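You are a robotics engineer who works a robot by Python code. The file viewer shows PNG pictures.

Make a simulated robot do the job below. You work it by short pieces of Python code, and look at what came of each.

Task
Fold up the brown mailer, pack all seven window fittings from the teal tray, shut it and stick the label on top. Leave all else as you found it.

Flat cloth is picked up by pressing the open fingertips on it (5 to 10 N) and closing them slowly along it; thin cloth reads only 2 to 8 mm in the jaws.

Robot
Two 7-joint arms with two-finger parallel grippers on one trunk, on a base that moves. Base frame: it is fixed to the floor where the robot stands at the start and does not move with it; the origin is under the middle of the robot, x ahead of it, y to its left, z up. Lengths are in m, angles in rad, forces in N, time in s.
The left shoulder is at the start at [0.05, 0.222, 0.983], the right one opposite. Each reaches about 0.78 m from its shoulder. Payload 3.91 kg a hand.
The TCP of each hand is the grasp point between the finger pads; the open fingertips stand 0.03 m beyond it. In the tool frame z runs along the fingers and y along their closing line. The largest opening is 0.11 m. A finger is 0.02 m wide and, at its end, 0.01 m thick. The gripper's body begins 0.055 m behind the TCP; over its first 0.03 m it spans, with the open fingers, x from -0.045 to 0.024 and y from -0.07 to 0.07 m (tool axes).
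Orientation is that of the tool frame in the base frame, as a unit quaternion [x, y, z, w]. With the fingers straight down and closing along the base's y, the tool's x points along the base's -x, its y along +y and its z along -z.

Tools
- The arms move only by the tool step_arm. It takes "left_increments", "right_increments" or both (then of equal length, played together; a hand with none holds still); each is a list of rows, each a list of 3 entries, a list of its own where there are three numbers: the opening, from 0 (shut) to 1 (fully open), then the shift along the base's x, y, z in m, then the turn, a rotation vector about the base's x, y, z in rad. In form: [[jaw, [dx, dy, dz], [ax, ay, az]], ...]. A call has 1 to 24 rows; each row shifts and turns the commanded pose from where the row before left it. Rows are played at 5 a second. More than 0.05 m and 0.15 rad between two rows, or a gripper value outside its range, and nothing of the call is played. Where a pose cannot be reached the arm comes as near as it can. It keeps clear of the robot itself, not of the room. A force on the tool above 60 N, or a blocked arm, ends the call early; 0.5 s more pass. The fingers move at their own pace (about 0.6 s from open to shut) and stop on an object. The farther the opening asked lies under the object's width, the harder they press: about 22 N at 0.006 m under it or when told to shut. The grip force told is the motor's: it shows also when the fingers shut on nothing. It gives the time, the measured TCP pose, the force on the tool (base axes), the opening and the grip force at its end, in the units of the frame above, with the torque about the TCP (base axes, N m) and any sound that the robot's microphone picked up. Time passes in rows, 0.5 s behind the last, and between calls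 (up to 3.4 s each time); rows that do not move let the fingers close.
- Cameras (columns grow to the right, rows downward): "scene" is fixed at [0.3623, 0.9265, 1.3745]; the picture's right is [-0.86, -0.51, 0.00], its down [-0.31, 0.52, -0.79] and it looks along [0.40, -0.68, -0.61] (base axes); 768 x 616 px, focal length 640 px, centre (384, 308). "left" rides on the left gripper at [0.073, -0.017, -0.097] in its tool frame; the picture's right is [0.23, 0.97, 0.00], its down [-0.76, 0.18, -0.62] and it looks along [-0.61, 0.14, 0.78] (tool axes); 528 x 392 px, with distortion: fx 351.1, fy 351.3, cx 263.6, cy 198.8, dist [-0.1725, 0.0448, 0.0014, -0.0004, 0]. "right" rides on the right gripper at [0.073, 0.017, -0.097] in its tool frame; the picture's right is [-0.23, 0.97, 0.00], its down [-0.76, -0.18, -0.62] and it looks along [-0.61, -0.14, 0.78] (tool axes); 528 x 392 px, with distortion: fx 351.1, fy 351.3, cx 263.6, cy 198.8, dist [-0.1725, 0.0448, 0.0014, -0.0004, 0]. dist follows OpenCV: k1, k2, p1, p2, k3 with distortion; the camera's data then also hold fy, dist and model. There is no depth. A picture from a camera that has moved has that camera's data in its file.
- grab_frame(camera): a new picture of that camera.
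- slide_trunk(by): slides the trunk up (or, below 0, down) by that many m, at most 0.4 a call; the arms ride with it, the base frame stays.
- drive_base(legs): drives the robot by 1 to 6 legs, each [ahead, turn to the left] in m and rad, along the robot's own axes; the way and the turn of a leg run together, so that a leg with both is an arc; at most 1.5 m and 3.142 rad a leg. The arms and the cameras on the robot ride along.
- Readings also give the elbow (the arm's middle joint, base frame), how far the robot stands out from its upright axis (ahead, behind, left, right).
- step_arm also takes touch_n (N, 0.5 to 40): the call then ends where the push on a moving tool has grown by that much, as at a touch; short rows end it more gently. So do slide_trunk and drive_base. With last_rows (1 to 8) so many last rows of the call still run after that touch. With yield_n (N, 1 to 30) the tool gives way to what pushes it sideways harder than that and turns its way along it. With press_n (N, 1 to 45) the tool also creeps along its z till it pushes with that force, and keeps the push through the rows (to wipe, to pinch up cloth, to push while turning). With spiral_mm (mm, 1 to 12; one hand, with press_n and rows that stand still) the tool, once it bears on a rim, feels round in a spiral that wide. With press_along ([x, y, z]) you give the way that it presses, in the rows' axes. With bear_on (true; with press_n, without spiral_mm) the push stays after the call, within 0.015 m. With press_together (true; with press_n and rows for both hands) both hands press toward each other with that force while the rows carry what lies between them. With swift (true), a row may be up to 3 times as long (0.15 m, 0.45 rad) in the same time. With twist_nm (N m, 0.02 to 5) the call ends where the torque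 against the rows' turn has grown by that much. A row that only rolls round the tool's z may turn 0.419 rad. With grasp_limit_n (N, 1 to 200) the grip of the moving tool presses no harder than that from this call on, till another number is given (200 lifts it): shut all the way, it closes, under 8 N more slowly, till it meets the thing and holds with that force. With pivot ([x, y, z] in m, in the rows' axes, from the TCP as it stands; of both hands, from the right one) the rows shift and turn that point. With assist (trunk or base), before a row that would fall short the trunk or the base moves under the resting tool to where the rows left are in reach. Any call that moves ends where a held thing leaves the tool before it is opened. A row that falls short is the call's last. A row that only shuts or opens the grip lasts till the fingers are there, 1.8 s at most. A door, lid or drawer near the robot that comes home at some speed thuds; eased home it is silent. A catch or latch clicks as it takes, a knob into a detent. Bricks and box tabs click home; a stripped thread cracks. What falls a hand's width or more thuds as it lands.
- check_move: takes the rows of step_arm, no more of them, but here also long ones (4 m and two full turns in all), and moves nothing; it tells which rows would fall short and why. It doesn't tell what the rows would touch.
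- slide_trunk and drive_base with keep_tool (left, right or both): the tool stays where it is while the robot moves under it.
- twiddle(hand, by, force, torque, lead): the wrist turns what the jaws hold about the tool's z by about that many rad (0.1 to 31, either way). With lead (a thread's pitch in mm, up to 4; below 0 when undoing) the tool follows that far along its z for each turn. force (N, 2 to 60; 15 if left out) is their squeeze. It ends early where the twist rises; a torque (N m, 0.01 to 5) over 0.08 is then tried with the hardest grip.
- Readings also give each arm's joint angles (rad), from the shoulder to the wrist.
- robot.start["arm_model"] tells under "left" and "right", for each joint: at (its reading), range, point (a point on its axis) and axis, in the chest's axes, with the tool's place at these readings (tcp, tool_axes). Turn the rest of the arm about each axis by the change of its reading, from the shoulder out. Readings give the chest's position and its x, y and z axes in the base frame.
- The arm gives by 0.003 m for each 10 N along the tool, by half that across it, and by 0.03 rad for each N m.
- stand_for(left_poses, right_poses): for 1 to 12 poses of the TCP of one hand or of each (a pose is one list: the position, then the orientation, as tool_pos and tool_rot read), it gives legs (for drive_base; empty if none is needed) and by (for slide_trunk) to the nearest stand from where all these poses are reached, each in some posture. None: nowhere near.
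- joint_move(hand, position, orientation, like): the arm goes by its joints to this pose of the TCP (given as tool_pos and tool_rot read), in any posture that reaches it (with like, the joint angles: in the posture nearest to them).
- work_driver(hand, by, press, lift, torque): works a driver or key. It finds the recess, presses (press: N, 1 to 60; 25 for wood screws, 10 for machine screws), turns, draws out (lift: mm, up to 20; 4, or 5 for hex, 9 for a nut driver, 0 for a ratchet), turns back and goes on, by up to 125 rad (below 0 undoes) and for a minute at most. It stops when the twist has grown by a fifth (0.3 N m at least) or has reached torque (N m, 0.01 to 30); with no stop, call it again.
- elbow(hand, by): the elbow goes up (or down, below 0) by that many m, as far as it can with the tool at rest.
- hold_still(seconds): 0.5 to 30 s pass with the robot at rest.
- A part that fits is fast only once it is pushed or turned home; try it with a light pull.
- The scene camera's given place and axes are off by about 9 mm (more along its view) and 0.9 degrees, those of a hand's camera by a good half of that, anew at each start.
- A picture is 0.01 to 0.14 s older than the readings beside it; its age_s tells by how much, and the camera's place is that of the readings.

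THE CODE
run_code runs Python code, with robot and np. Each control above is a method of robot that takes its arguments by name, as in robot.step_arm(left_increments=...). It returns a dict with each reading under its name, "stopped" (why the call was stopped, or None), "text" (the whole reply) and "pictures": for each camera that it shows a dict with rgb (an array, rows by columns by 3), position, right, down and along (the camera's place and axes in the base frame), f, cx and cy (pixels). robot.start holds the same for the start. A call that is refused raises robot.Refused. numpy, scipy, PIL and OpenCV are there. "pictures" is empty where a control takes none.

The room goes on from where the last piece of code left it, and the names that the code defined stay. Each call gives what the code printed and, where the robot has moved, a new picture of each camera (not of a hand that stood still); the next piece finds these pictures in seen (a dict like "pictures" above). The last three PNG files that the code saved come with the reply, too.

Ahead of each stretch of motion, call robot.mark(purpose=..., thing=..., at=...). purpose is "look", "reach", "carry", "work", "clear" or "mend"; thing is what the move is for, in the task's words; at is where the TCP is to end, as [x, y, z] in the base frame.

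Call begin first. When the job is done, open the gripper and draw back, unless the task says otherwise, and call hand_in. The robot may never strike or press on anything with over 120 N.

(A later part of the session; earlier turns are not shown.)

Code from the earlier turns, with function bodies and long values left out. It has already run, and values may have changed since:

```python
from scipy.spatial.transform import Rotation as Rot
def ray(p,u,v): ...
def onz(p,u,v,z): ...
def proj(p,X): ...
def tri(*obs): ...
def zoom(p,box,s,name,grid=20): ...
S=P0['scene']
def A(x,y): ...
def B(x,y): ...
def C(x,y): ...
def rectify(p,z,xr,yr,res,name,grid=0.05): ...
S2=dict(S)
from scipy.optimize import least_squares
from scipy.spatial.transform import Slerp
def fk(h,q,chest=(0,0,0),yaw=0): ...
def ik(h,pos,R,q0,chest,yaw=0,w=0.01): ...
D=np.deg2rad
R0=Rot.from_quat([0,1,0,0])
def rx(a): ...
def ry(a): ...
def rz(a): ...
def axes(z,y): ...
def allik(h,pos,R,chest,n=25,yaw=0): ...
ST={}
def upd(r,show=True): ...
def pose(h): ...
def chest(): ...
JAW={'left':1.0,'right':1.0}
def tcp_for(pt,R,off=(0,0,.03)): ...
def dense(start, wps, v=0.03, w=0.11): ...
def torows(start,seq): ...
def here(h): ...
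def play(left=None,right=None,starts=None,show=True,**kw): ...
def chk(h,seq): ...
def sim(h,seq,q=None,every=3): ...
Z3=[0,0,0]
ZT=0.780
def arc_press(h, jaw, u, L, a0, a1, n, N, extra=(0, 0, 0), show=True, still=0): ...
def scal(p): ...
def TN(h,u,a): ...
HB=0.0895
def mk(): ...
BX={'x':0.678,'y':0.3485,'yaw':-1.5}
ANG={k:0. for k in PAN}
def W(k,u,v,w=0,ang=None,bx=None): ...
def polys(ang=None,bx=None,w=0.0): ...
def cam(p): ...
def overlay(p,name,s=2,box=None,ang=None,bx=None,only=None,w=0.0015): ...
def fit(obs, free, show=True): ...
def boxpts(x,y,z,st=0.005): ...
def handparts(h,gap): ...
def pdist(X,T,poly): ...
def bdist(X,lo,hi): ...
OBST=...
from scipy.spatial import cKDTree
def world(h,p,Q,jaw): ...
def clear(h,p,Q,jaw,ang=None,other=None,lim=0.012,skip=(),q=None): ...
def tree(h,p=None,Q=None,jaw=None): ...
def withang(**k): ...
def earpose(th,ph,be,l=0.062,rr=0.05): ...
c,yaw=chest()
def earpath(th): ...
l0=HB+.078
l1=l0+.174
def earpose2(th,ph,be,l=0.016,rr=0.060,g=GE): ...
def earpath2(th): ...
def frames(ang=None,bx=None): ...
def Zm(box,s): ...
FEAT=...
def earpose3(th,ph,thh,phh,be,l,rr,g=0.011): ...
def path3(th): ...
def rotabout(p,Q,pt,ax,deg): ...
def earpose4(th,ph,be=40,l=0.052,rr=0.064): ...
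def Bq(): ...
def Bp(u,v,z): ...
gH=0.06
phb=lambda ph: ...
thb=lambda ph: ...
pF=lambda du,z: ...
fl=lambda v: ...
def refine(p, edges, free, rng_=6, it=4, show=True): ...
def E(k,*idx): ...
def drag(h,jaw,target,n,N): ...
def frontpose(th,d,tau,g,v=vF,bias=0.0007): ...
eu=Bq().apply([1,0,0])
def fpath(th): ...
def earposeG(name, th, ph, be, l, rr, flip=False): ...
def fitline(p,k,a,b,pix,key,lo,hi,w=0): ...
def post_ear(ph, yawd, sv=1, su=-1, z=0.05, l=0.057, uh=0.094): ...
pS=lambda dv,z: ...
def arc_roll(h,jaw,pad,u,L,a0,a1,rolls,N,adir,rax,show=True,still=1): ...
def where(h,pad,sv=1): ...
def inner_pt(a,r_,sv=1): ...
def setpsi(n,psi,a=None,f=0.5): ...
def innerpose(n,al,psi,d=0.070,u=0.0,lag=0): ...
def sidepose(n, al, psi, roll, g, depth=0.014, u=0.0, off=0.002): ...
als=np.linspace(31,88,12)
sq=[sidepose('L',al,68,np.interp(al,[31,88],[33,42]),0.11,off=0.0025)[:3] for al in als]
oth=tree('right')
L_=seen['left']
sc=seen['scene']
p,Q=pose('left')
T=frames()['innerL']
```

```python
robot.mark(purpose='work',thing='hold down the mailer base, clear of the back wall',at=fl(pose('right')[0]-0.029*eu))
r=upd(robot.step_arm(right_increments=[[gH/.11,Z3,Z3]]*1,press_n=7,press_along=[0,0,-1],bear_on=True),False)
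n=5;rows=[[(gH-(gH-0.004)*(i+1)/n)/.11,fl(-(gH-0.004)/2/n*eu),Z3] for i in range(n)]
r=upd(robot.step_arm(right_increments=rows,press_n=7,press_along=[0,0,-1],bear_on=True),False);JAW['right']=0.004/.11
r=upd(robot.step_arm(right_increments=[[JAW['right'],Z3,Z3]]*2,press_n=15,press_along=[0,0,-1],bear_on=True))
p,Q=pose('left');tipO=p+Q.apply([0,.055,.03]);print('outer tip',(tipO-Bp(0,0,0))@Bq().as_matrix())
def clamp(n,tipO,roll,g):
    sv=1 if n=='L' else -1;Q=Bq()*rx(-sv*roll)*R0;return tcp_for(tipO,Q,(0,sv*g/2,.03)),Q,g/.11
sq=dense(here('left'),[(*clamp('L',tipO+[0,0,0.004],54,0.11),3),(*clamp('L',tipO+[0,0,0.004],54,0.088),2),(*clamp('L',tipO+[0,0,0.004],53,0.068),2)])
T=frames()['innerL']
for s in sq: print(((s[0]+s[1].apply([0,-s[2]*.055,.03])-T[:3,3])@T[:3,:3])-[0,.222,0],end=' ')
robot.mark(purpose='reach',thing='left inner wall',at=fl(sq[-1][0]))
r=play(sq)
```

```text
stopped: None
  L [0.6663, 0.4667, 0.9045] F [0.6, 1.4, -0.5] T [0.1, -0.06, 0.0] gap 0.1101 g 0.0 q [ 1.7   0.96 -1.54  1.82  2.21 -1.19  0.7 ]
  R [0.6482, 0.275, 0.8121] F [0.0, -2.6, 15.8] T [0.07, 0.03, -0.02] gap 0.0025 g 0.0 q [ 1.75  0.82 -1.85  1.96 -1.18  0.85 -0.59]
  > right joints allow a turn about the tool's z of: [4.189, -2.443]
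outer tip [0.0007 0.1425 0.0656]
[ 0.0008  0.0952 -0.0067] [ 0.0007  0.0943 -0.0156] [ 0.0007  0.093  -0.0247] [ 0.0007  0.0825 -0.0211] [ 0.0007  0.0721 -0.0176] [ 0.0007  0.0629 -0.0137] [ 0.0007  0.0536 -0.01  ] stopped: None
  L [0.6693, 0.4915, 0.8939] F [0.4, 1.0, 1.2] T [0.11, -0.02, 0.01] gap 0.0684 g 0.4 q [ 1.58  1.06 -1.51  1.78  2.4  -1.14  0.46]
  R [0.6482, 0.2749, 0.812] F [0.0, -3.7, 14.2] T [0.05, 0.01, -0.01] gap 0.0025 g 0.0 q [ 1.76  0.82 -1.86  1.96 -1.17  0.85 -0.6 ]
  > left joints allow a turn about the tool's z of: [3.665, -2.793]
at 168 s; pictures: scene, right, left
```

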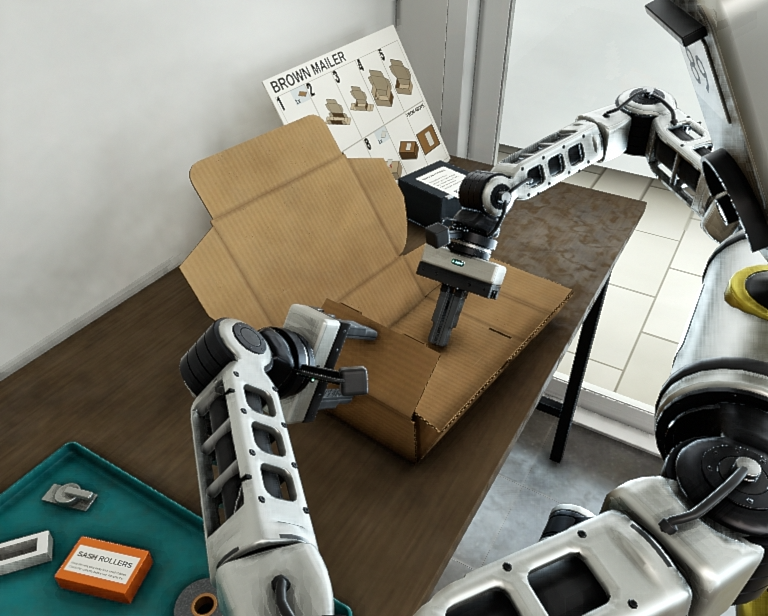

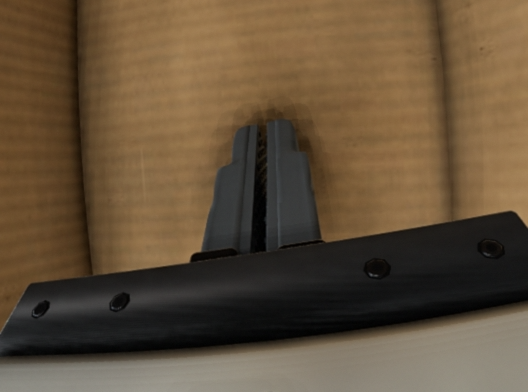

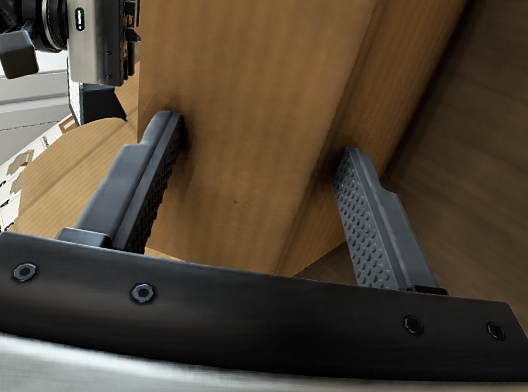

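```python
L_=seen['left'];sc=seen['scene']
zoom(sc,(160,100,590,480),3,'a.png',20)
```

```text
at 168 s; pictures: a.png
```

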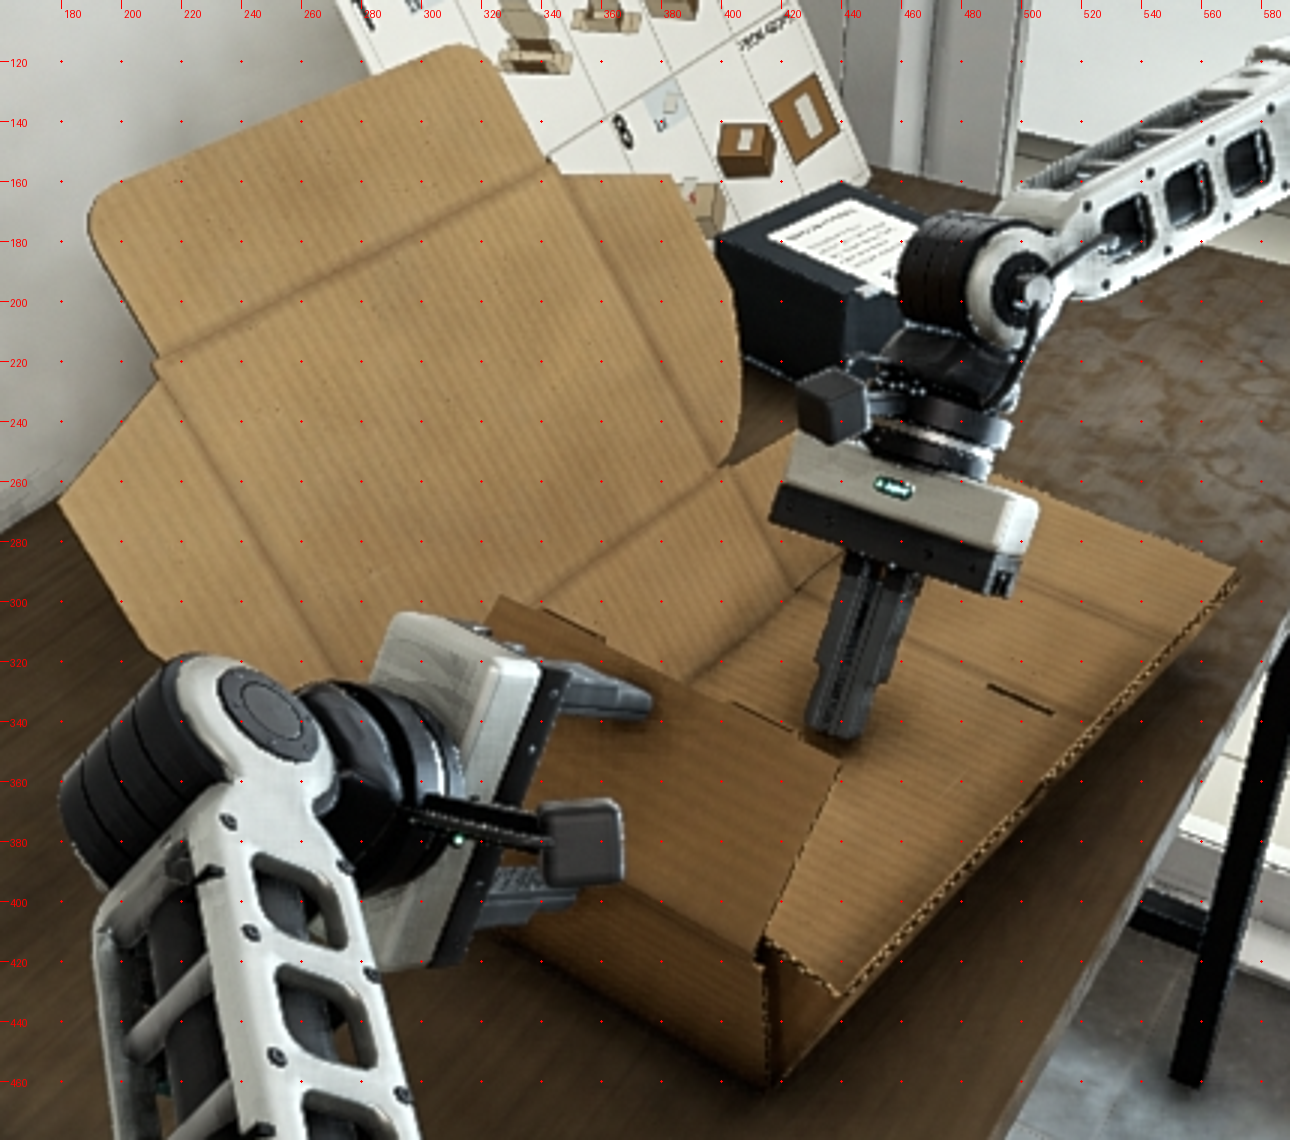

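```python
z=Zm((160,100),3);ANG.update(spineL=0,innerL=55,sideL=87,earFL=88,earBL=88)
obs=[(sc,'base',FEAT['slotFR1'],z(988,685)),(sc,'base',FEAT['slotFR2'],z(1054,714)),(sc,'base',(HB,-.1345),z(796,591)),(sc,'base',(-HB,.138,-.0015),z(768,1088)),
(sc,'dustL',(l0+.144,.195),z(58,500)),(sc,'dustL',(l0+.076,.195),z(146,649)),(sc,'lid',(l1,.126),z(152,361)),(sc,'lid',(l1,-.126),z(551,159)),(sc,'lid',(l0,-.126),z(722,466)),(sc,'dustR',(l0+.144,-.195),z(670,175)),
(sc,'front',(-HB-.076,.1345,0),z(838,995)),(sc,'earFR',(-HB-.058,-.218,0),z(1238,571)),(sc,'sideL',(-.0895,.215,-.0015),z(759,962)),(sc,'innerL',(-.083,.297,-.0015),z(842,762)),(sc,'innerL',(.083,.297,-.0015),z(500,595))]
fit(obs,['x','y','yaw','back','front','sideL','innerL'])
eu=Bq().apply([1,0,0]);ev=Bq().apply([0,1,0])
def boxc(X): return (np.array(X)-Bp(0,0,0))@Bq().as_matrix()
p,Q=pose('left');print('outer',boxc(p+Q.apply([0,.0342,.03])),'inner',boxc(p+Q.apply([0,-.0342,.03])))
```

```text
{'x': np.float64(0.6456), 'y': np.float64(0.343), 'yaw': np.float64(-7.6876), 'back': np.float64(53.4764), 'front': np.float64(69.6176), 'sideL': np.float64(84.7495), 'innerL': np.float64(54.1782)} res [ 0.2 -1.   0.2 -1.3  0.1 -0.  -0.1  1.6 -1.1 -0.8 -0.  -1.1  0.2  0.1
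  0.7  0.8 -1.   0.9 -0.6 -1.7  0.3 -0.7  0.1  0.8  0.4  2.1 -0.2 -0.6
  0.8 -0.8]
outer [0.0039 0.1468 0.0685] inner [0.0048 0.1059 0.1234]
at 168 s; pictures: none, as the robot has not moved
```

```python
BX['y']-=0.0015
def rollpose(n,psi,s=None,d=0.056,zo=None,vo=0.1405,u=0.002):
    sv=1 if n=='L' else -1
    s=np.interp(psi,[90,135,180],[0,15,60]) if s is None else s
    H=np.array([0.138-.007*np.sin(D(s)),0.0785+.007*np.cos(D(s))])
    I=H+d*np.array([-np.sin(D(psi)),np.cos(D(psi))])+.0015*np.array([np.cos(D(psi)),np.sin(D(psi))])
    zo=np.interp(psi,[50,90,120,150,180],[.068,.060,.048,.034,.027]) if zo is None else zo
    O=np.array([vo,zo]);dv=I-O;g=np.linalg.norm(dv);roll=np.degrees(np.arctan2(dv[1],-dv[0]))
    return clamp(n,Bp(u,sv*vo,zo),roll,g)
for psi in(50,70,90,120,150,170): p,Q,j=rollpose('L',psi);print(psi,boxc(p),round(j*.11,3),np.degrees(np.arccos(-Q.as_matrix()[2,2])).round(0))
sq=dense(here('left'),[(*rollpose('L',50),2)])+[rollpose('L',psi) for psi in np.linspace(50,90,9)[1:]]
robot.mark(purpose='work',thing='roll the left inner wall over the ears',at=fl(rollpose('L',178)[0]))
r=play(sq+[sq[-1]]*2,touch_n=9)
```

```text
50 [0.002  0.1416 0.1142] 0.07 51.0
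70 [0.002  0.1315 0.1088] 0.069 38.0
90 [0.002  0.1238 0.1007] 0.064 25.0
120 [0.002  0.12   0.0828] 0.054 11.0
150 [0.002  0.1252 0.0653] 0.035 5.0
170 [0.002  0.129  0.0587] 0.019 4.0
stopped: stopped in row 9 (left hand): the force on the tool changed by as much as was asked; the commanded pose now lies on the row's line, as far along as the tool got
  L [0.6634, 0.4664, 0.8913] F [-0.8, 1.2, 2.1] T [0.01, 0.06, -0.06] gap 0.0664 g 1.3 q [ 1.74  0.91 -1.58  1.82  2.13 -1.24  0.75]
  R [0.6482, 0.2749, 0.812] F [-0.1, -4.0, 14.6] T [0.01, -0.01, -0.01] gap 0.0025 g 0.0 q [ 1.76  0.82 -1.86  1.96 -1.17  0.85 -0.6 ]
  > left joints allow a turn about the tool's z of: [3.84, -2.793]
  > stopped in row 9 (left hand): the force on the tool changed by as much as was asked; the commanded pose now lies on the row's line, as far along as the tool got
at 170 s; pictures: scene, left
```

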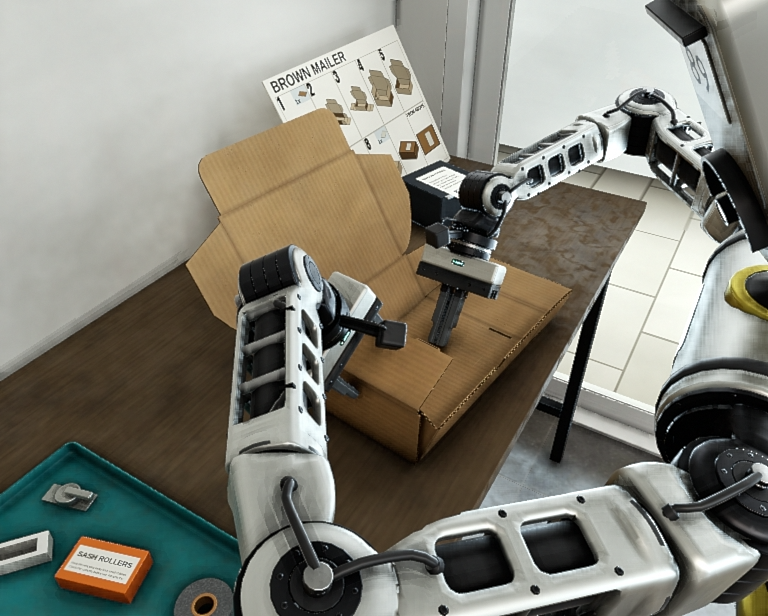

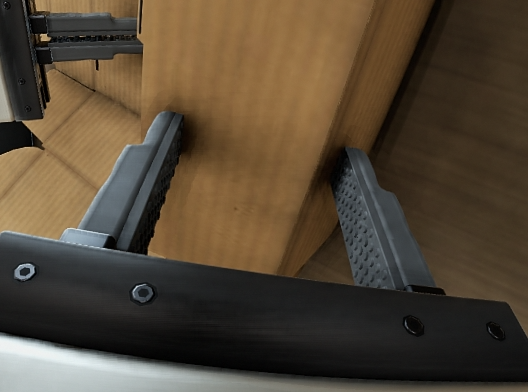

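```python
sc=seen['scene']
refine(sc,E('dustL',4,5)+E('dustR',3,4,5)+E('tuck',0,6),['back'],rng_=10)
zoom(S2,(385,150,505,245),10,'a.png',10)
```

```text
{'back': 57.9168} 45 med 0.49
at 170 s; pictures: a.png
```

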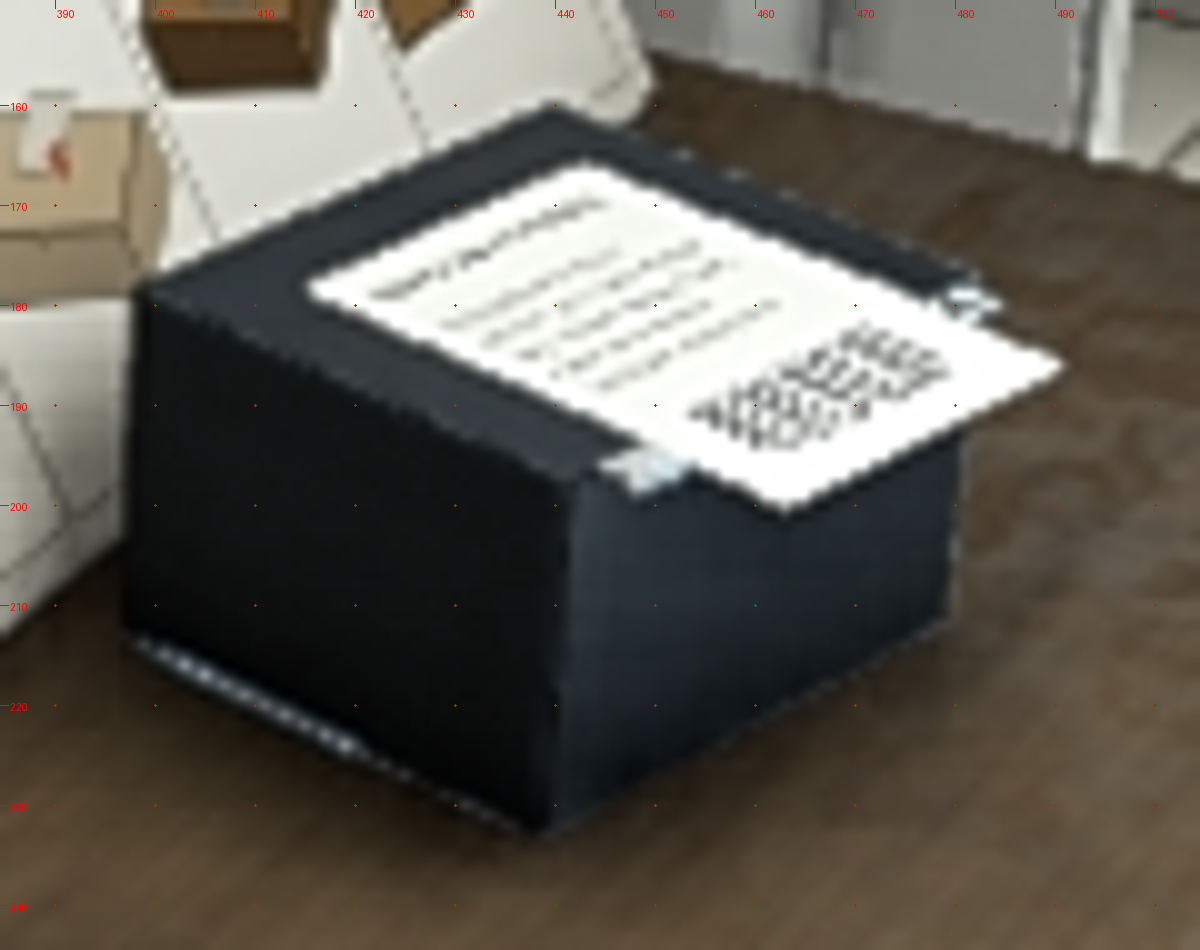

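```python
z=Zm((385,150),10);Sc=scal(S)
bot=[onz(Sc,*z(*a),ZT) for a in((122,640),(545,838),(953,620))];print(bot)
hs=[]
for b,t in zip(bot[:2],((135,290),(572,483))):
    s=least_squares(lambda h:proj(Sc,b+[0,0,h[0]])[0]-z(*t),[.07]);hs.append(s.x[0])
print(hs);HD=ZT+np.mean(hs)
LAB=[onz(Sc,*z(*a),HD+.001) for a in((303,290),(585,160),(1068,365),(787,515))];print(LAB)
print([np.linalg.norm(LAB[i]-LAB[(i+1)%4]).round(4) for i in range(4)])
DP=np.array([bot[0],bot[1],bot[2],bot[0]+bot[2]-bot[1]])
def hullpts(P4,z0,z1,st=.006):
    a,b,c_,d=P4;out=[]
    for s in np.linspace(0,1,22):
        for t in np.linspace(0,1,22):
            X=a+(b-a)*s+(d-a)*t
            for zz in (np.arange(z0,z1,st) if min(s,t,1-s,1-t)<1e-6 else []): out.append([X[0],X[1],zz])
            out.append([X[0],X[1],z1])
    return np.array(out)
DISP=cKDTree(np.vstack([hullpts(DP,ZT,HD),hullpts(np.array(LAB),HD,HD+.001)]));OBST.pop('disp',None)
def dclear(h,p,Q,j): return {k:int(DISP.query(X)[0].min()*1000) for k,X in world(h,p,Q,j).items() if DISP.query(X)[0].min()<0.03}
ANG.update(sideL=90,earBR=0,earFR=0,front=78);setpsi('L',72,f=0)
oth=tree('left');q=np.array(ST['right_joint angles'])
for th,ph,be,l in[(58,0,45,.056),(58,10,50,.06),(58,20,50,.06),(72,5,48,.06),(87,0,48,.06),(87,40,52,.06),(87,90,55,.06),(85,133,45,.06)]:
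    p,Q,a=earposeG('earBR',th,ph,be,l,0.06,True);a['earBR']=0 if th==58 else ph
    q,e,er=ik('right',p,Q,q,c,yaw);print(th,ph,be,p.round(3),q.round(2),round(e,3),clear('right',p,Q,.03,a,oth,skip=('earBR',),q=q,lim=0.008),dclear('right',p,Q,.4))
```

```text
[array([ 0.8876, -0.0151,  0.78  ]), array([0.7853, 0.0097, 0.78  ]), array([ 0.7542, -0.1025,  0.78  ])]
[np.float64(0.07282025635764705), np.float64(0.07182039692559214)]
[array([ 0.8592, -0.0305,  0.8533]), array([ 0.8391, -0.1064,  0.8533]), array([ 0.7263, -0.0737,  0.8533]), array([0.746 , 0.0036, 0.8533])]
[np.float64(0.0785), np.float64(0.1174), np.float64(0.0797), np.float64(0.1182)]
58 0 45 [0.74  0.136 0.832] [ 0.82  0.48 -0.2   1.59 -1.51  1.99 -2.98] 0.074 ['arm/table 0'] {'body': 23, 'wrist': 28, 'cam': 7}
58 10 50 [0.731 0.135 0.838] [ 0.88  0.55 -0.31  1.61 -1.54  1.99 -2.98] 0.058 [] {'body': 25}
58 20 50 [0.723 0.138 0.843] [ 0.9   0.61 -0.4   1.64 -1.57  1.92 -2.98] 0.038 [] {}
72 5 48 [0.722 0.135 0.84 ] [ 0.94  0.79 -0.58  1.88 -1.57  1.63 -2.98] 0.062 [] {}
87 0 48 [0.711 0.136 0.841] [ 2.28  0.95 -2.55  2.15 -1.82  0.3  -2.98] 0.051 [] {}
87 40 52 [0.675 0.155 0.843] [ 2.4   1.01 -2.51  2.16 -1.44  0.57 -2.89] 0.0 [] {}
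87 90 55 [0.66  0.204 0.845] [ 2.34  0.53 -2.31  2.25 -1.83  1.04 -1.31] 0.0 [] {}
85 133 45 [0.684 0.242 0.845] [ 2.23  0.04 -2.26  1.82 -1.47  1.43 -0.76] 0.0 [] {}
at 170 s; pictures: none, as the robot has not moved
```

```python
q=np.array(ST['right_joint angles'])
for th,ph,be,l in[(58,0,36,.056),(58,8,36,.056),(72,5,36,.056),(87,0,36,.056),(87,40,42,.056),(87,90,48,.056),(85,133,45,.056)]:
    p,Q,a=earposeG('earBR',th,ph,be,l,0.06,False);a['earBR']=0 if th==58 else ph
    q,e,er=ik('right',p,Q,q,c,yaw);print(th,ph,be,p.round(3),q.round(2),round(e,3),clear('right',p,Q,.03,a,oth,skip=('earBR',),q=q,lim=0.008),dclear('right',p,Q,.4))
ANG['back']=58
pg,Qg,_=earposeG('earBR',58,2,37,0.056,0.06,False);bk=Qg.apply([0,0,-1])
p,Q,j=here('right')
sqR=dense((p,Q,j),[(p+[0,-0.02,0.06],Q,0.1,2),(pg+0.07*bk+[-0.055,0.01,0.02],Slerp([0,1],Rot.concatenate([Q,Qg]))(0.6),0.4,5),(pg+0.062*bk,Qg,0.4,3),(pg,Qg,0.4,3)])
print([(clear('right',*s,lim=0.005),dclear('right',*s)) for s in sqR]);chk('right',sqR);sim('right',sqR,every=4)
```

```text
58 0 36 [0.74  0.136 0.832] [ 1.47  0.84 -1.6   1.14 -0.53  1.46 -0.99] 0.0 ['cam/dustR 6'] {'body': 6, 'wrist': 14}
58 8 36 [0.734 0.138 0.837] [ 1.52  0.93 -1.63  1.31 -0.59  1.31 -0.84] 0.0 ['cam/dustR 7'] {'body': 5, 'wrist': 24}
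72 5 36 [0.723 0.139 0.84 ] [ 1.51  1.03 -1.6   1.49 -0.67  1.16 -0.98] 0.0 ['cam/dustR 7'] {'body': 20}
87 0 36 [0.712 0.14  0.841] [ 1.49  1.11 -1.56  1.63 -0.74  1.05 -1.17] 0.0 ['cam/dustR 6'] {}
87 40 42 [0.678 0.158 0.843] [ 1.46  1.28 -1.49  2.21 -1.76  0.78  0.27] 0.0 ['cam/dustR 8'] {}
87 90 48 [0.664 0.203 0.844] [ 1.54  0.75 -1.5   2.31 -2.24  1.68  1.62] 0.0 [] {}
85 133 45 [0.686 0.239 0.845] [ 1.72  0.28 -1.72  1.82 -1.93  1.99  2.3 ] 0.0 [] {}
[([], {}), ([], {}), ([], {}), ([], {}), ([], {}), ([], {}), ([], {}), ([], {'body': 27}), ([], {'body': 11}), ([], {'f+': 23, 'body': 1}), ([], {'body': 2}), ([], {'body': 3, 'wrist': 21}), (['cam/dustR 4'], {'body': 7, 'wrist': 19})]
right 13 every row is in reach
0 [0.648 0.265 0.842] [ 1.82  0.84 -1.82  1.96 -1.12  0.92 -0.6 ] 0.0 0.0 elb [ 0.5  -0.09  1.03]
4 [0.677 0.155 0.883] [ 1.79  1.05 -1.73  1.7  -0.79  1.25 -0.88] 0.0 0.0 elb [ 0.45 -0.13  1.02]
8 [0.732 0.086 0.874] [ 1.66  0.94 -1.72  1.16 -0.53  1.54 -1.01] 0.0 0.0 elb [ 0.48 -0.11  1.  ]
12 [0.739 0.137 0.833] [ 1.56  0.86 -1.73  1.19 -0.48  1.41 -0.98] 0.0 0.0 elb [ 0.5  -0.09  0.98]
at 170 s; pictures: scene
```

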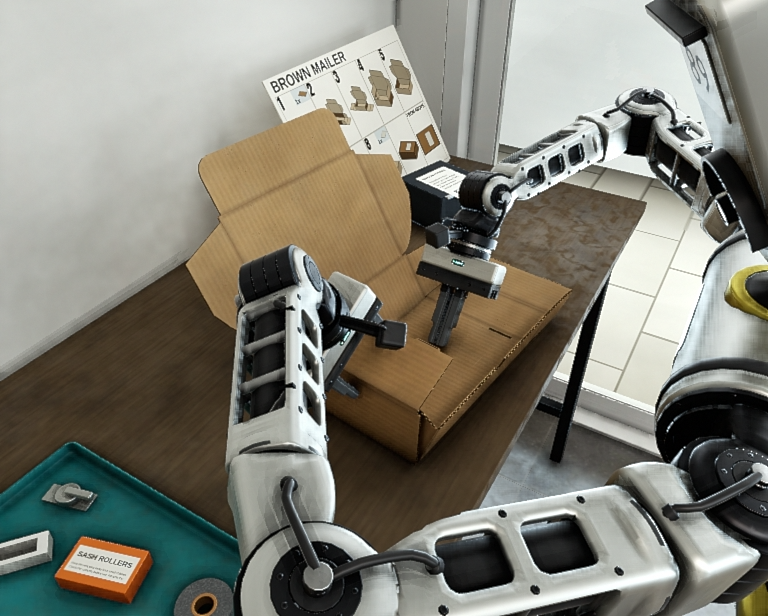

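```python
pg=earposeG('earBR',66,6,38,0.056,0.06,False)[0];Qg=earposeG('earBR',80,14,39,0.056,0.06,False)[1];bk=Qg.apply([0,0,-1])
p,Q,j=here('right');jo=0.06/.11
sqR=dense((p,Q,j),[(p+[0,-0.02,0.055],Q,0.1,2),(pg+0.06*bk+[-0.04,0.01,0.02],Slerp([0,1],Rot.concatenate([Q,Qg]))(0.7),jo,5),(pg+0.055*bk+[0,0.004,0.006],Qg,jo,2),(pg,Qg,jo,3)])
print([(clear('right',*s,lim=0.005),dclear('right',*s)) for s in sqR]);chk('right',sqR)
print(ST['right_ft_force'])
```

```text
[([], {}), ([], {}), ([], {}), ([], {}), ([], {}), ([], {}), ([], {}), ([], {}), ([], {}), ([], {}), ([], {}), ([], {})]
right 12 every row is in reach
[-0.1, -4.0, 14.6]
at 170 s; pictures: scene
```

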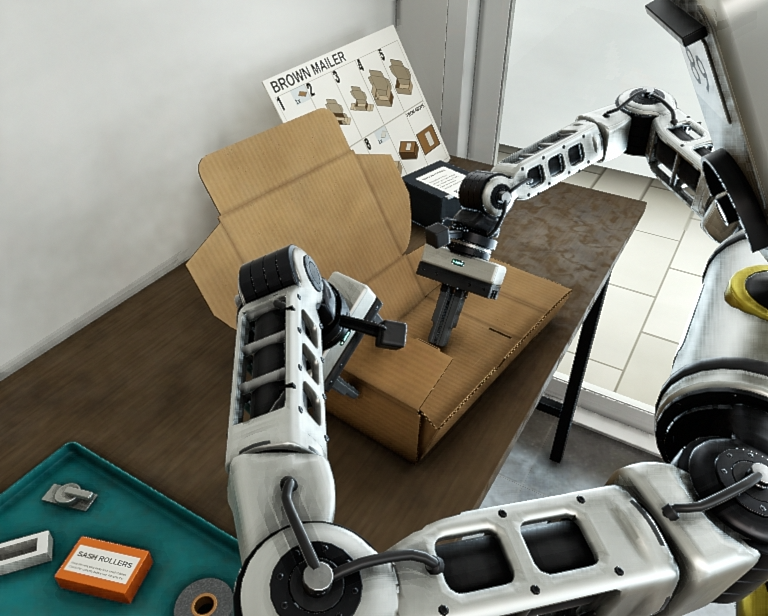

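```python
JAW['left']=ST['left_finger_gap']/.11
r=upd(robot.step_arm(left_increments=[[JAW['left'],[0,0,-0.0012],Z3]]),False);print(ST['left_ft_force'])
robot.mark(purpose='reach',thing='back right ear, to hold the back wall upright',at=fl(pg))
p,Q,j=here('right')
r=play(right=sqR[:9],starts={'right':(p-[0,-0.001,0.007],Q,j)});print('err',pose('right')[0]-sqR[8][0])
sc=robot.grab_frame(camera='scene')['pictures']['scene'];fr=robot.grab_frame(camera='right')['pictures']['right']
overlay(sc,'b.png',3,(160,100,590,480));overlay(fr,'a.png')
```

```text
[-0.4, 0.6, 4.2]
stopped: None
  L [0.6638, 0.4663, 0.8909] F [-1.0, 0.2, 4.3] T [-0.04, 0.02, -0.02] gap 0.067 g 2.3 q [ 1.74  0.91 -1.58  1.83  2.13 -1.24  0.74]
  R [0.7164, 0.1018, 0.8802] F [0.5, 0.4, 0.0] T [0.01, 0.03, -0.04] gap 0.0594 g 0.1 q [ 1.74  1.19 -1.72  1.64 -0.76  1.09 -0.87]
  > right joints allow a turn about the tool's z of: [4.189, -2.269]
err [-0.0016 -0.0001 -0.0004]
at 173 s; pictures: scene, right, b.png, a.png
```

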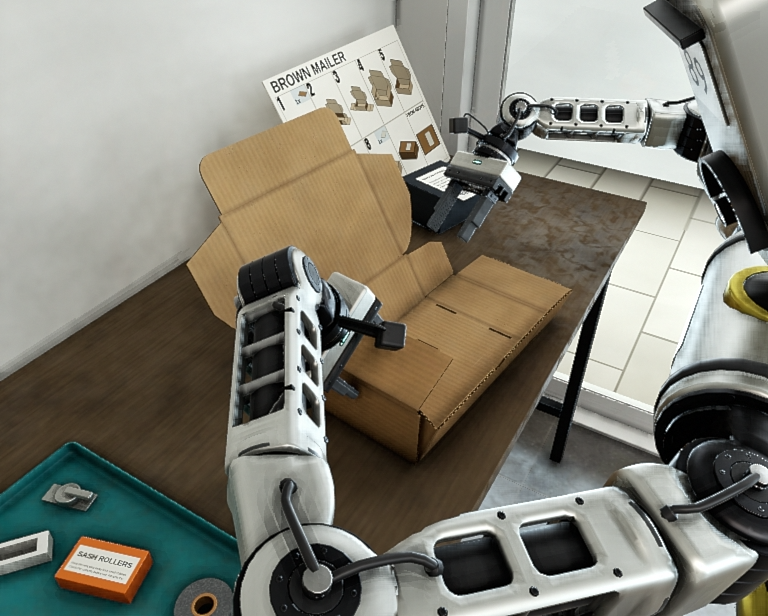

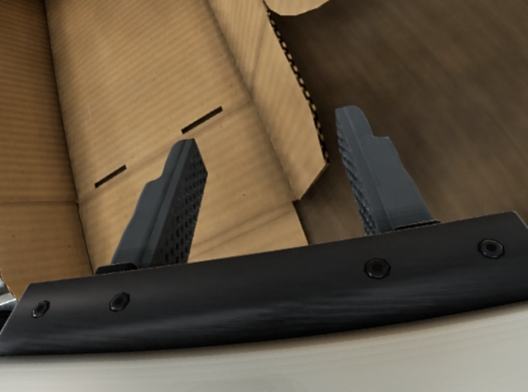

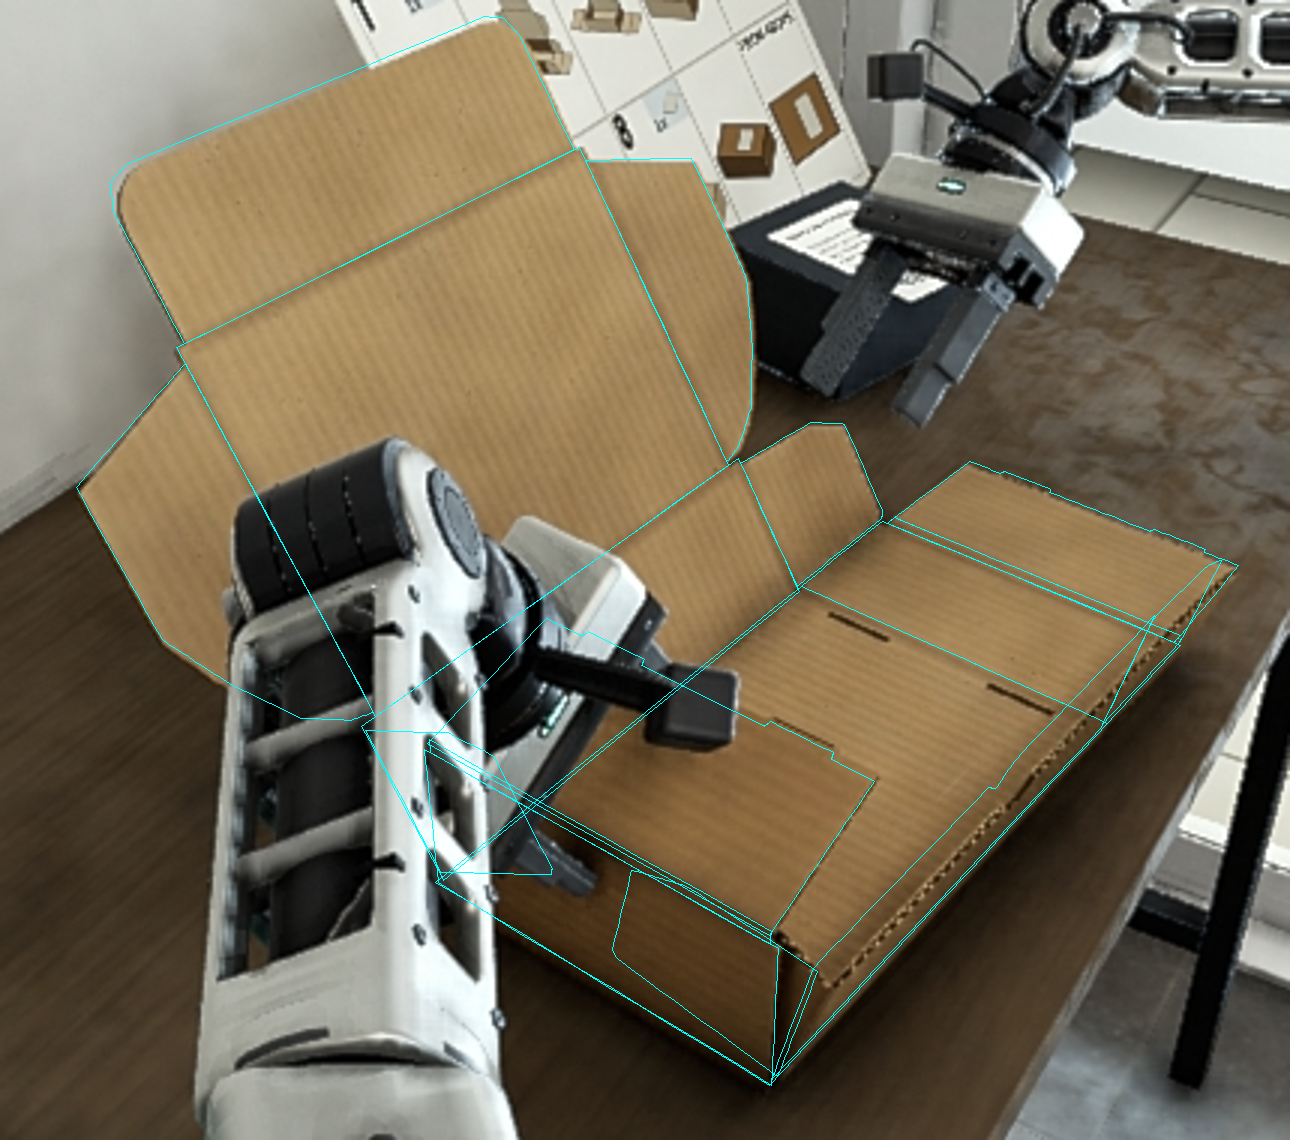

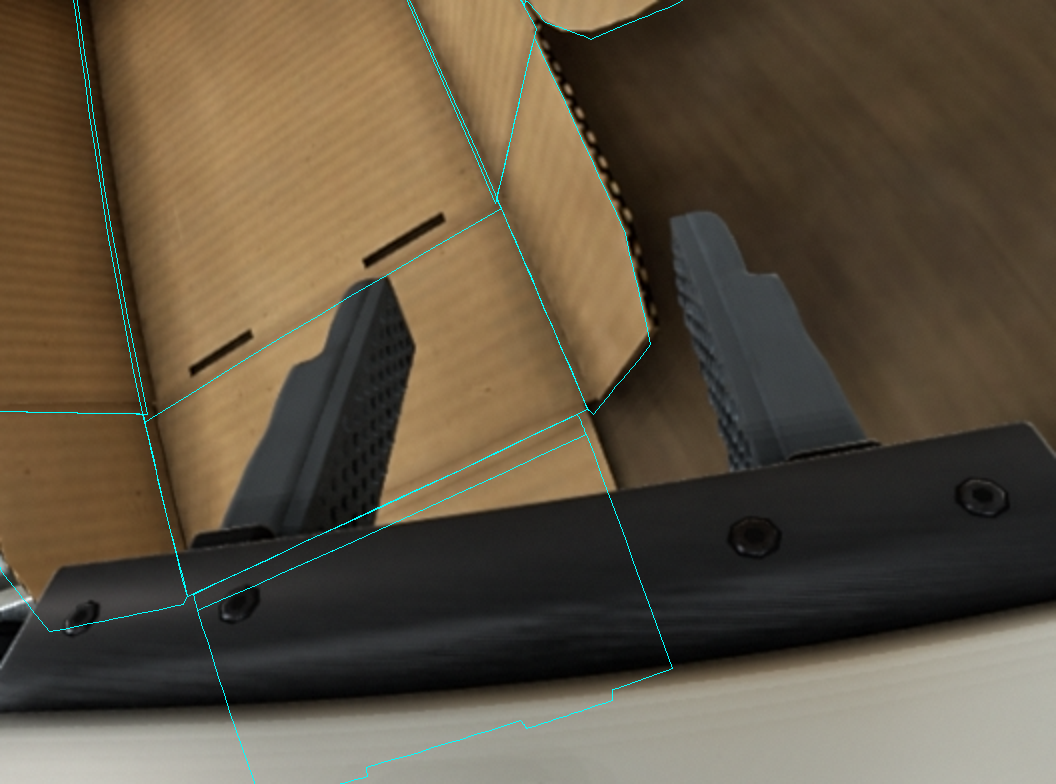

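```python
ANG['front']=72
offR=np.array([0.0015,0.001,0])
sq=dense(here('right'),[(pg+offR+0.002*eu,Qg,jo,3)])
r=play(right=sq,show=False)
robot.mark(purpose='work',thing='hold the back wall upright',at=fl(earposeG('earBR',86,3,37,0.056,0.06,False)[0]))
pa,Qa,_=earposeG('earBR',76,5,37,0.056,0.06,False);pb,Qb,_=earposeG('earBR',86,2,37,0.056,0.06,False)
sq=dense(here('right'),[(pa+offR,Slerp([0,1],Rot.concatenate([Qg,Qb]))(0.6),0.2,4),(pb+offR,Qb,0.07,4),(pb+offR,Qb,0.0,1)])
r=play(right=sq+[sq[-1]]*2)
```

```text
stopped: None
  L [0.665, 0.4674, 0.8889] F [0.6, 1.7, 1.8] T [0.03, -0.03, 0.03] gap 0.0664 g 0.9 q [ 1.75  0.91 -1.58  1.82  2.13 -1.25  0.75]
  R [0.7131, 0.1395, 0.8424] F [-0.2, -1.2, -0.8] T [0.03, 0.03, -0.01] gap 0.0025 g 22.2 q [ 1.64  1.12 -1.74  1.65 -0.69  1.01 -1.15]
  > right joints allow a turn about the tool's z of: [4.538, -1.92]
at 177 s; pictures: scene, right
```

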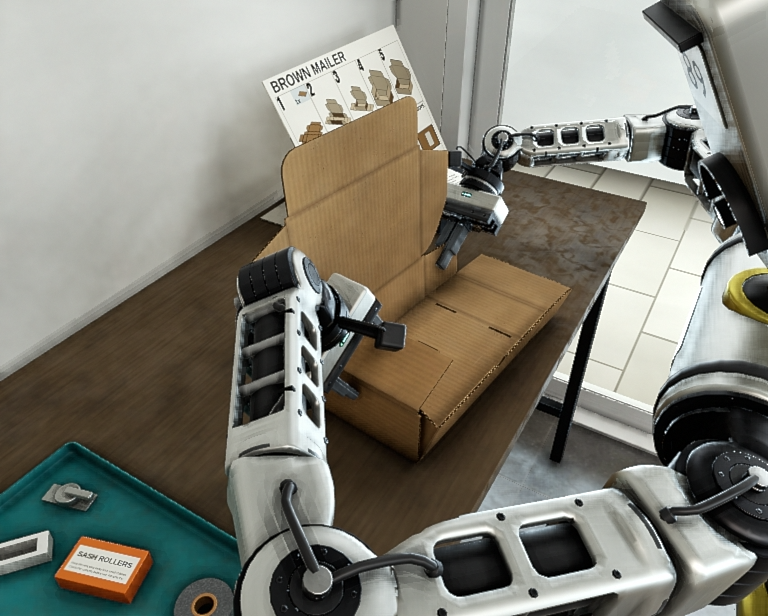

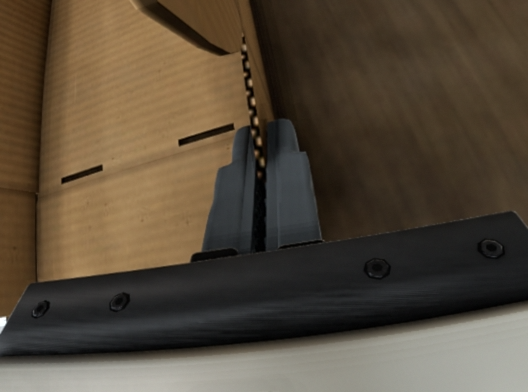

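```python
ANG.update(back=86,earBR=2)
robot.mark(purpose='work',thing='roll the left inner wall over the ears',at=fl(rollpose('L',178)[0]))
p,Q=pose('left');g=ST['left_finger_gap'];print('outer',boxc(p+Q.apply([0,g/2,.03])),'inner',boxc(p+Q.apply([0,-g/2,.03])))
sq=[rollpose('L',psi) for psi in np.linspace(77,112,8)[1:]]
r=play(sq+[sq[-1]]*2,touch_n=10)
p,Q=pose('left');g=ST['left_finger_gap'];print('outer',boxc(p+Q.apply([0,g/2,.03])),'inner',boxc(p+Q.apply([0,-g/2,.03])))
```

```text
outer [0.0027 0.1382 0.0655] inner [0.0028 0.0831 0.1026]
stopped: stopped in row 3 (left hand): the force on the tool changed by as much as was asked; the commanded pose now lies on the row's line, as far along as the tool got
  L [0.6664, 0.4664, 0.8908] F [0.0, 0.7, 3.3] T [-0.05, 0.03, 0.03] gap 0.0646 g 1.1 q [ 1.77  0.88 -1.58  1.82  2.09 -1.29  0.79]
  R [0.7128, 0.1396, 0.8423] F [-0.6, 0.5, 0.1] T [0.0, 0.03, 0.03] gap 0.0025 g 22.1 q [ 1.64  1.12 -1.74  1.65 -0.69  1.01 -1.15]
  > left joints allow a turn about the tool's z of: [3.84, -2.618]
  > stopped in row 3 (left hand): the force on the tool changed by as much as was asked; the commanded pose now lies on the row's line, as far along as the tool got
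outer [0.0044 0.1395 0.0686] inner [0.0041 0.0836 0.1011]
at 178 s; pictures: scene, left
```

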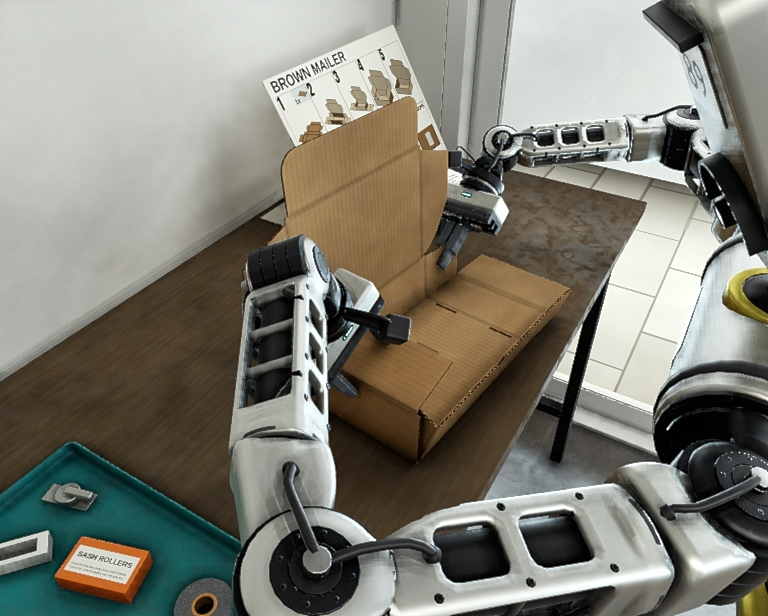

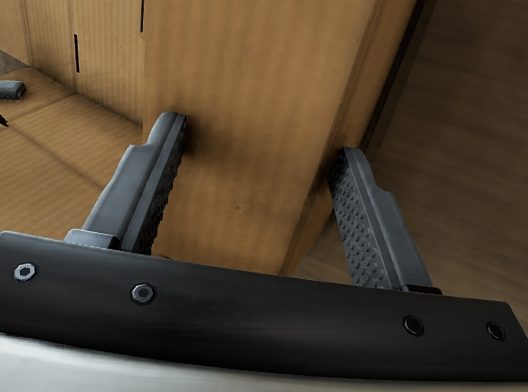

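```python
sc=seen['scene']
frs=[robot.grab_frame(camera='scene')['pictures']['scene']['rgb'].astype(float) for i in range(5)]
s2=dict(sc);s2['rgb']=np.clip(np.mean(frs,0)*1.4,0,255).astype(np.uint8)
zoom(s2,(320,320,480,480),7,'a.png',10)
```

```text
at 178 s; pictures: a.png
```

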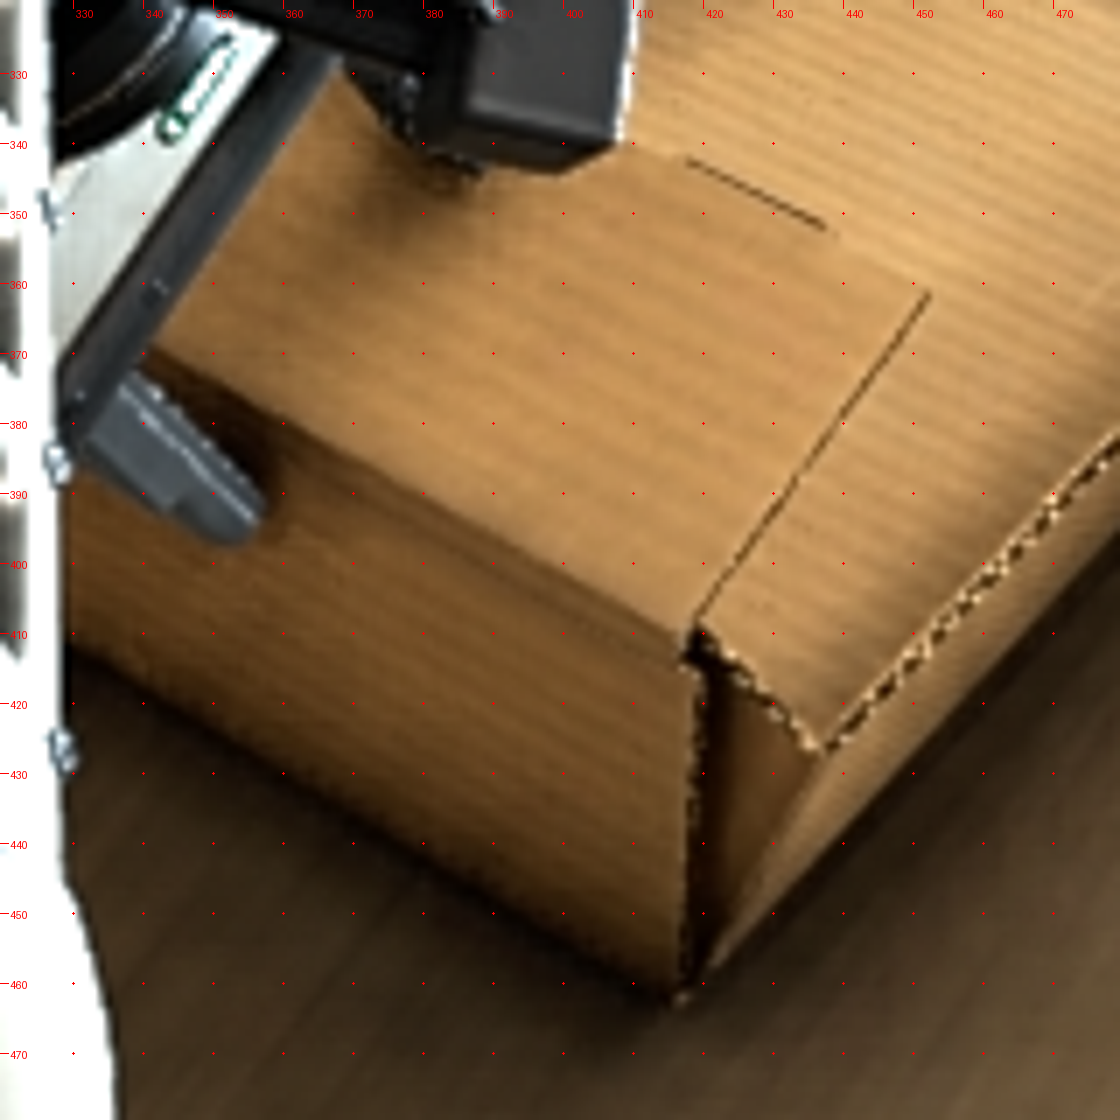

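```python
def tips(h):
    p,Q=pose(h);g=ST[h+'_finger_gap'];sv=1 if h=='left' else -1;return boxc(p+Q.apply([0,sv*g/2,.03]))[1:],boxc(p+Q.apply([0,-sv*g/2,.03]))[1:]
CMD=None
def go(h,tgt,n=1,**kw):
    # rows from the last commanded target, so that give under load does not add up
    global CMD
    st=CMD if CMD is not None else here(h)
    sq=dense(st,[(*tgt,n)]) if isinstance(tgt,tuple) else tgt
    r=play(**{h:sq+[sq[-1]]*2},starts={h:st},show=False,**kw);CMD=None if r['stopped'] else sq[-1]
    F=np.array(ST[h+'_ft_force'])@Bq().as_matrix();print('tips',*tips(h),'F',F.round(1),'g',ST[h+'_grasp_force'],r['stopped'] or '',[l for l in r['text'].split('\n') if 'sound' in l or 'click' in l or 'heard' in l]);return r
for psi in (78,84,90):
    r=go('left',rollpose('L',psi,vo=0.1425,zo=0.066))
    if np.linalg.norm(ST['left_ft_force'])>13: break
```

```text
tips [0.1417 0.0664] [0.0825 0.0993] F [2.  0.6 4.8] g 0.3  []
tips [0.1416 0.07  ] [0.0812 0.098 ] F [0.7 0.5 8.8] g 2.1  []
tips [0.1401 0.0724] [0.0791 0.0949] F [ 1.9 -0.7 15.4] g 3.7  []
at 180 s; pictures: scene, left
```

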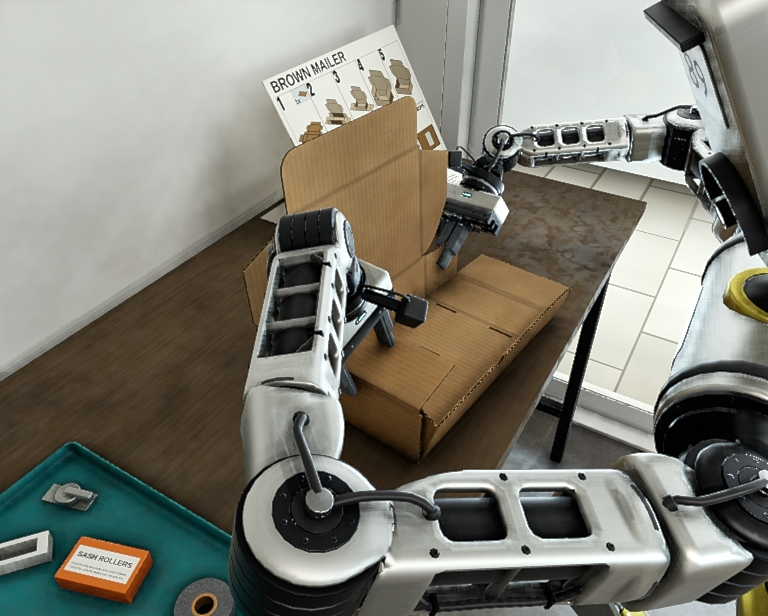

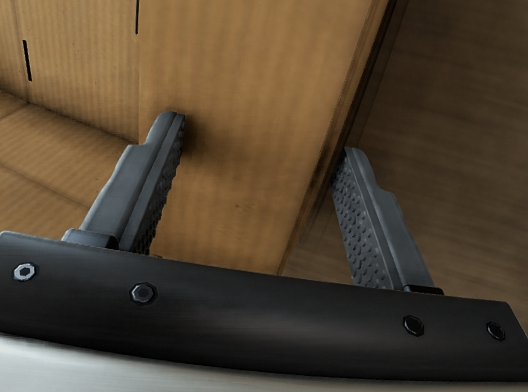

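```python
F=np.array(ST['left_ft_force'])@Bq().as_matrix();Tq=np.array(ST['left_wrist_torque'])@Bq().as_matrix();pc=boxc(pose('left')[0]);print(F,Tq,pc,ST['right_ft_force'],ST['right_wrist_torque'])
for nm,t in zip(('outer','inner'),tips('left')): print(nm,np.cross(np.r_[0,t]-pc*[0,1,1],F))
frs=[robot.grab_frame(camera='scene')['pictures']['scene']['rgb'].astype(float) for i in range(5)]
s2=dict(sc);s2['rgb']=np.clip(np.mean(frs,0)*1.4,0,255).astype(np.uint8)
zoom(s2,(320,320,480,480),7,'a.png',10)
```

```text
[ 1.9042 -0.6511 15.4   ] [-0.6873  0.0081  0.1   ] [0.0022 0.12   0.1118] [0.6, 0.8, 0.2] [0.06, 0.12, -0.04]
outer [ 0.2843 -0.0751 -0.0383]
inner [-0.6413 -0.0321  0.0779]
at 180 s; pictures: a.png
```

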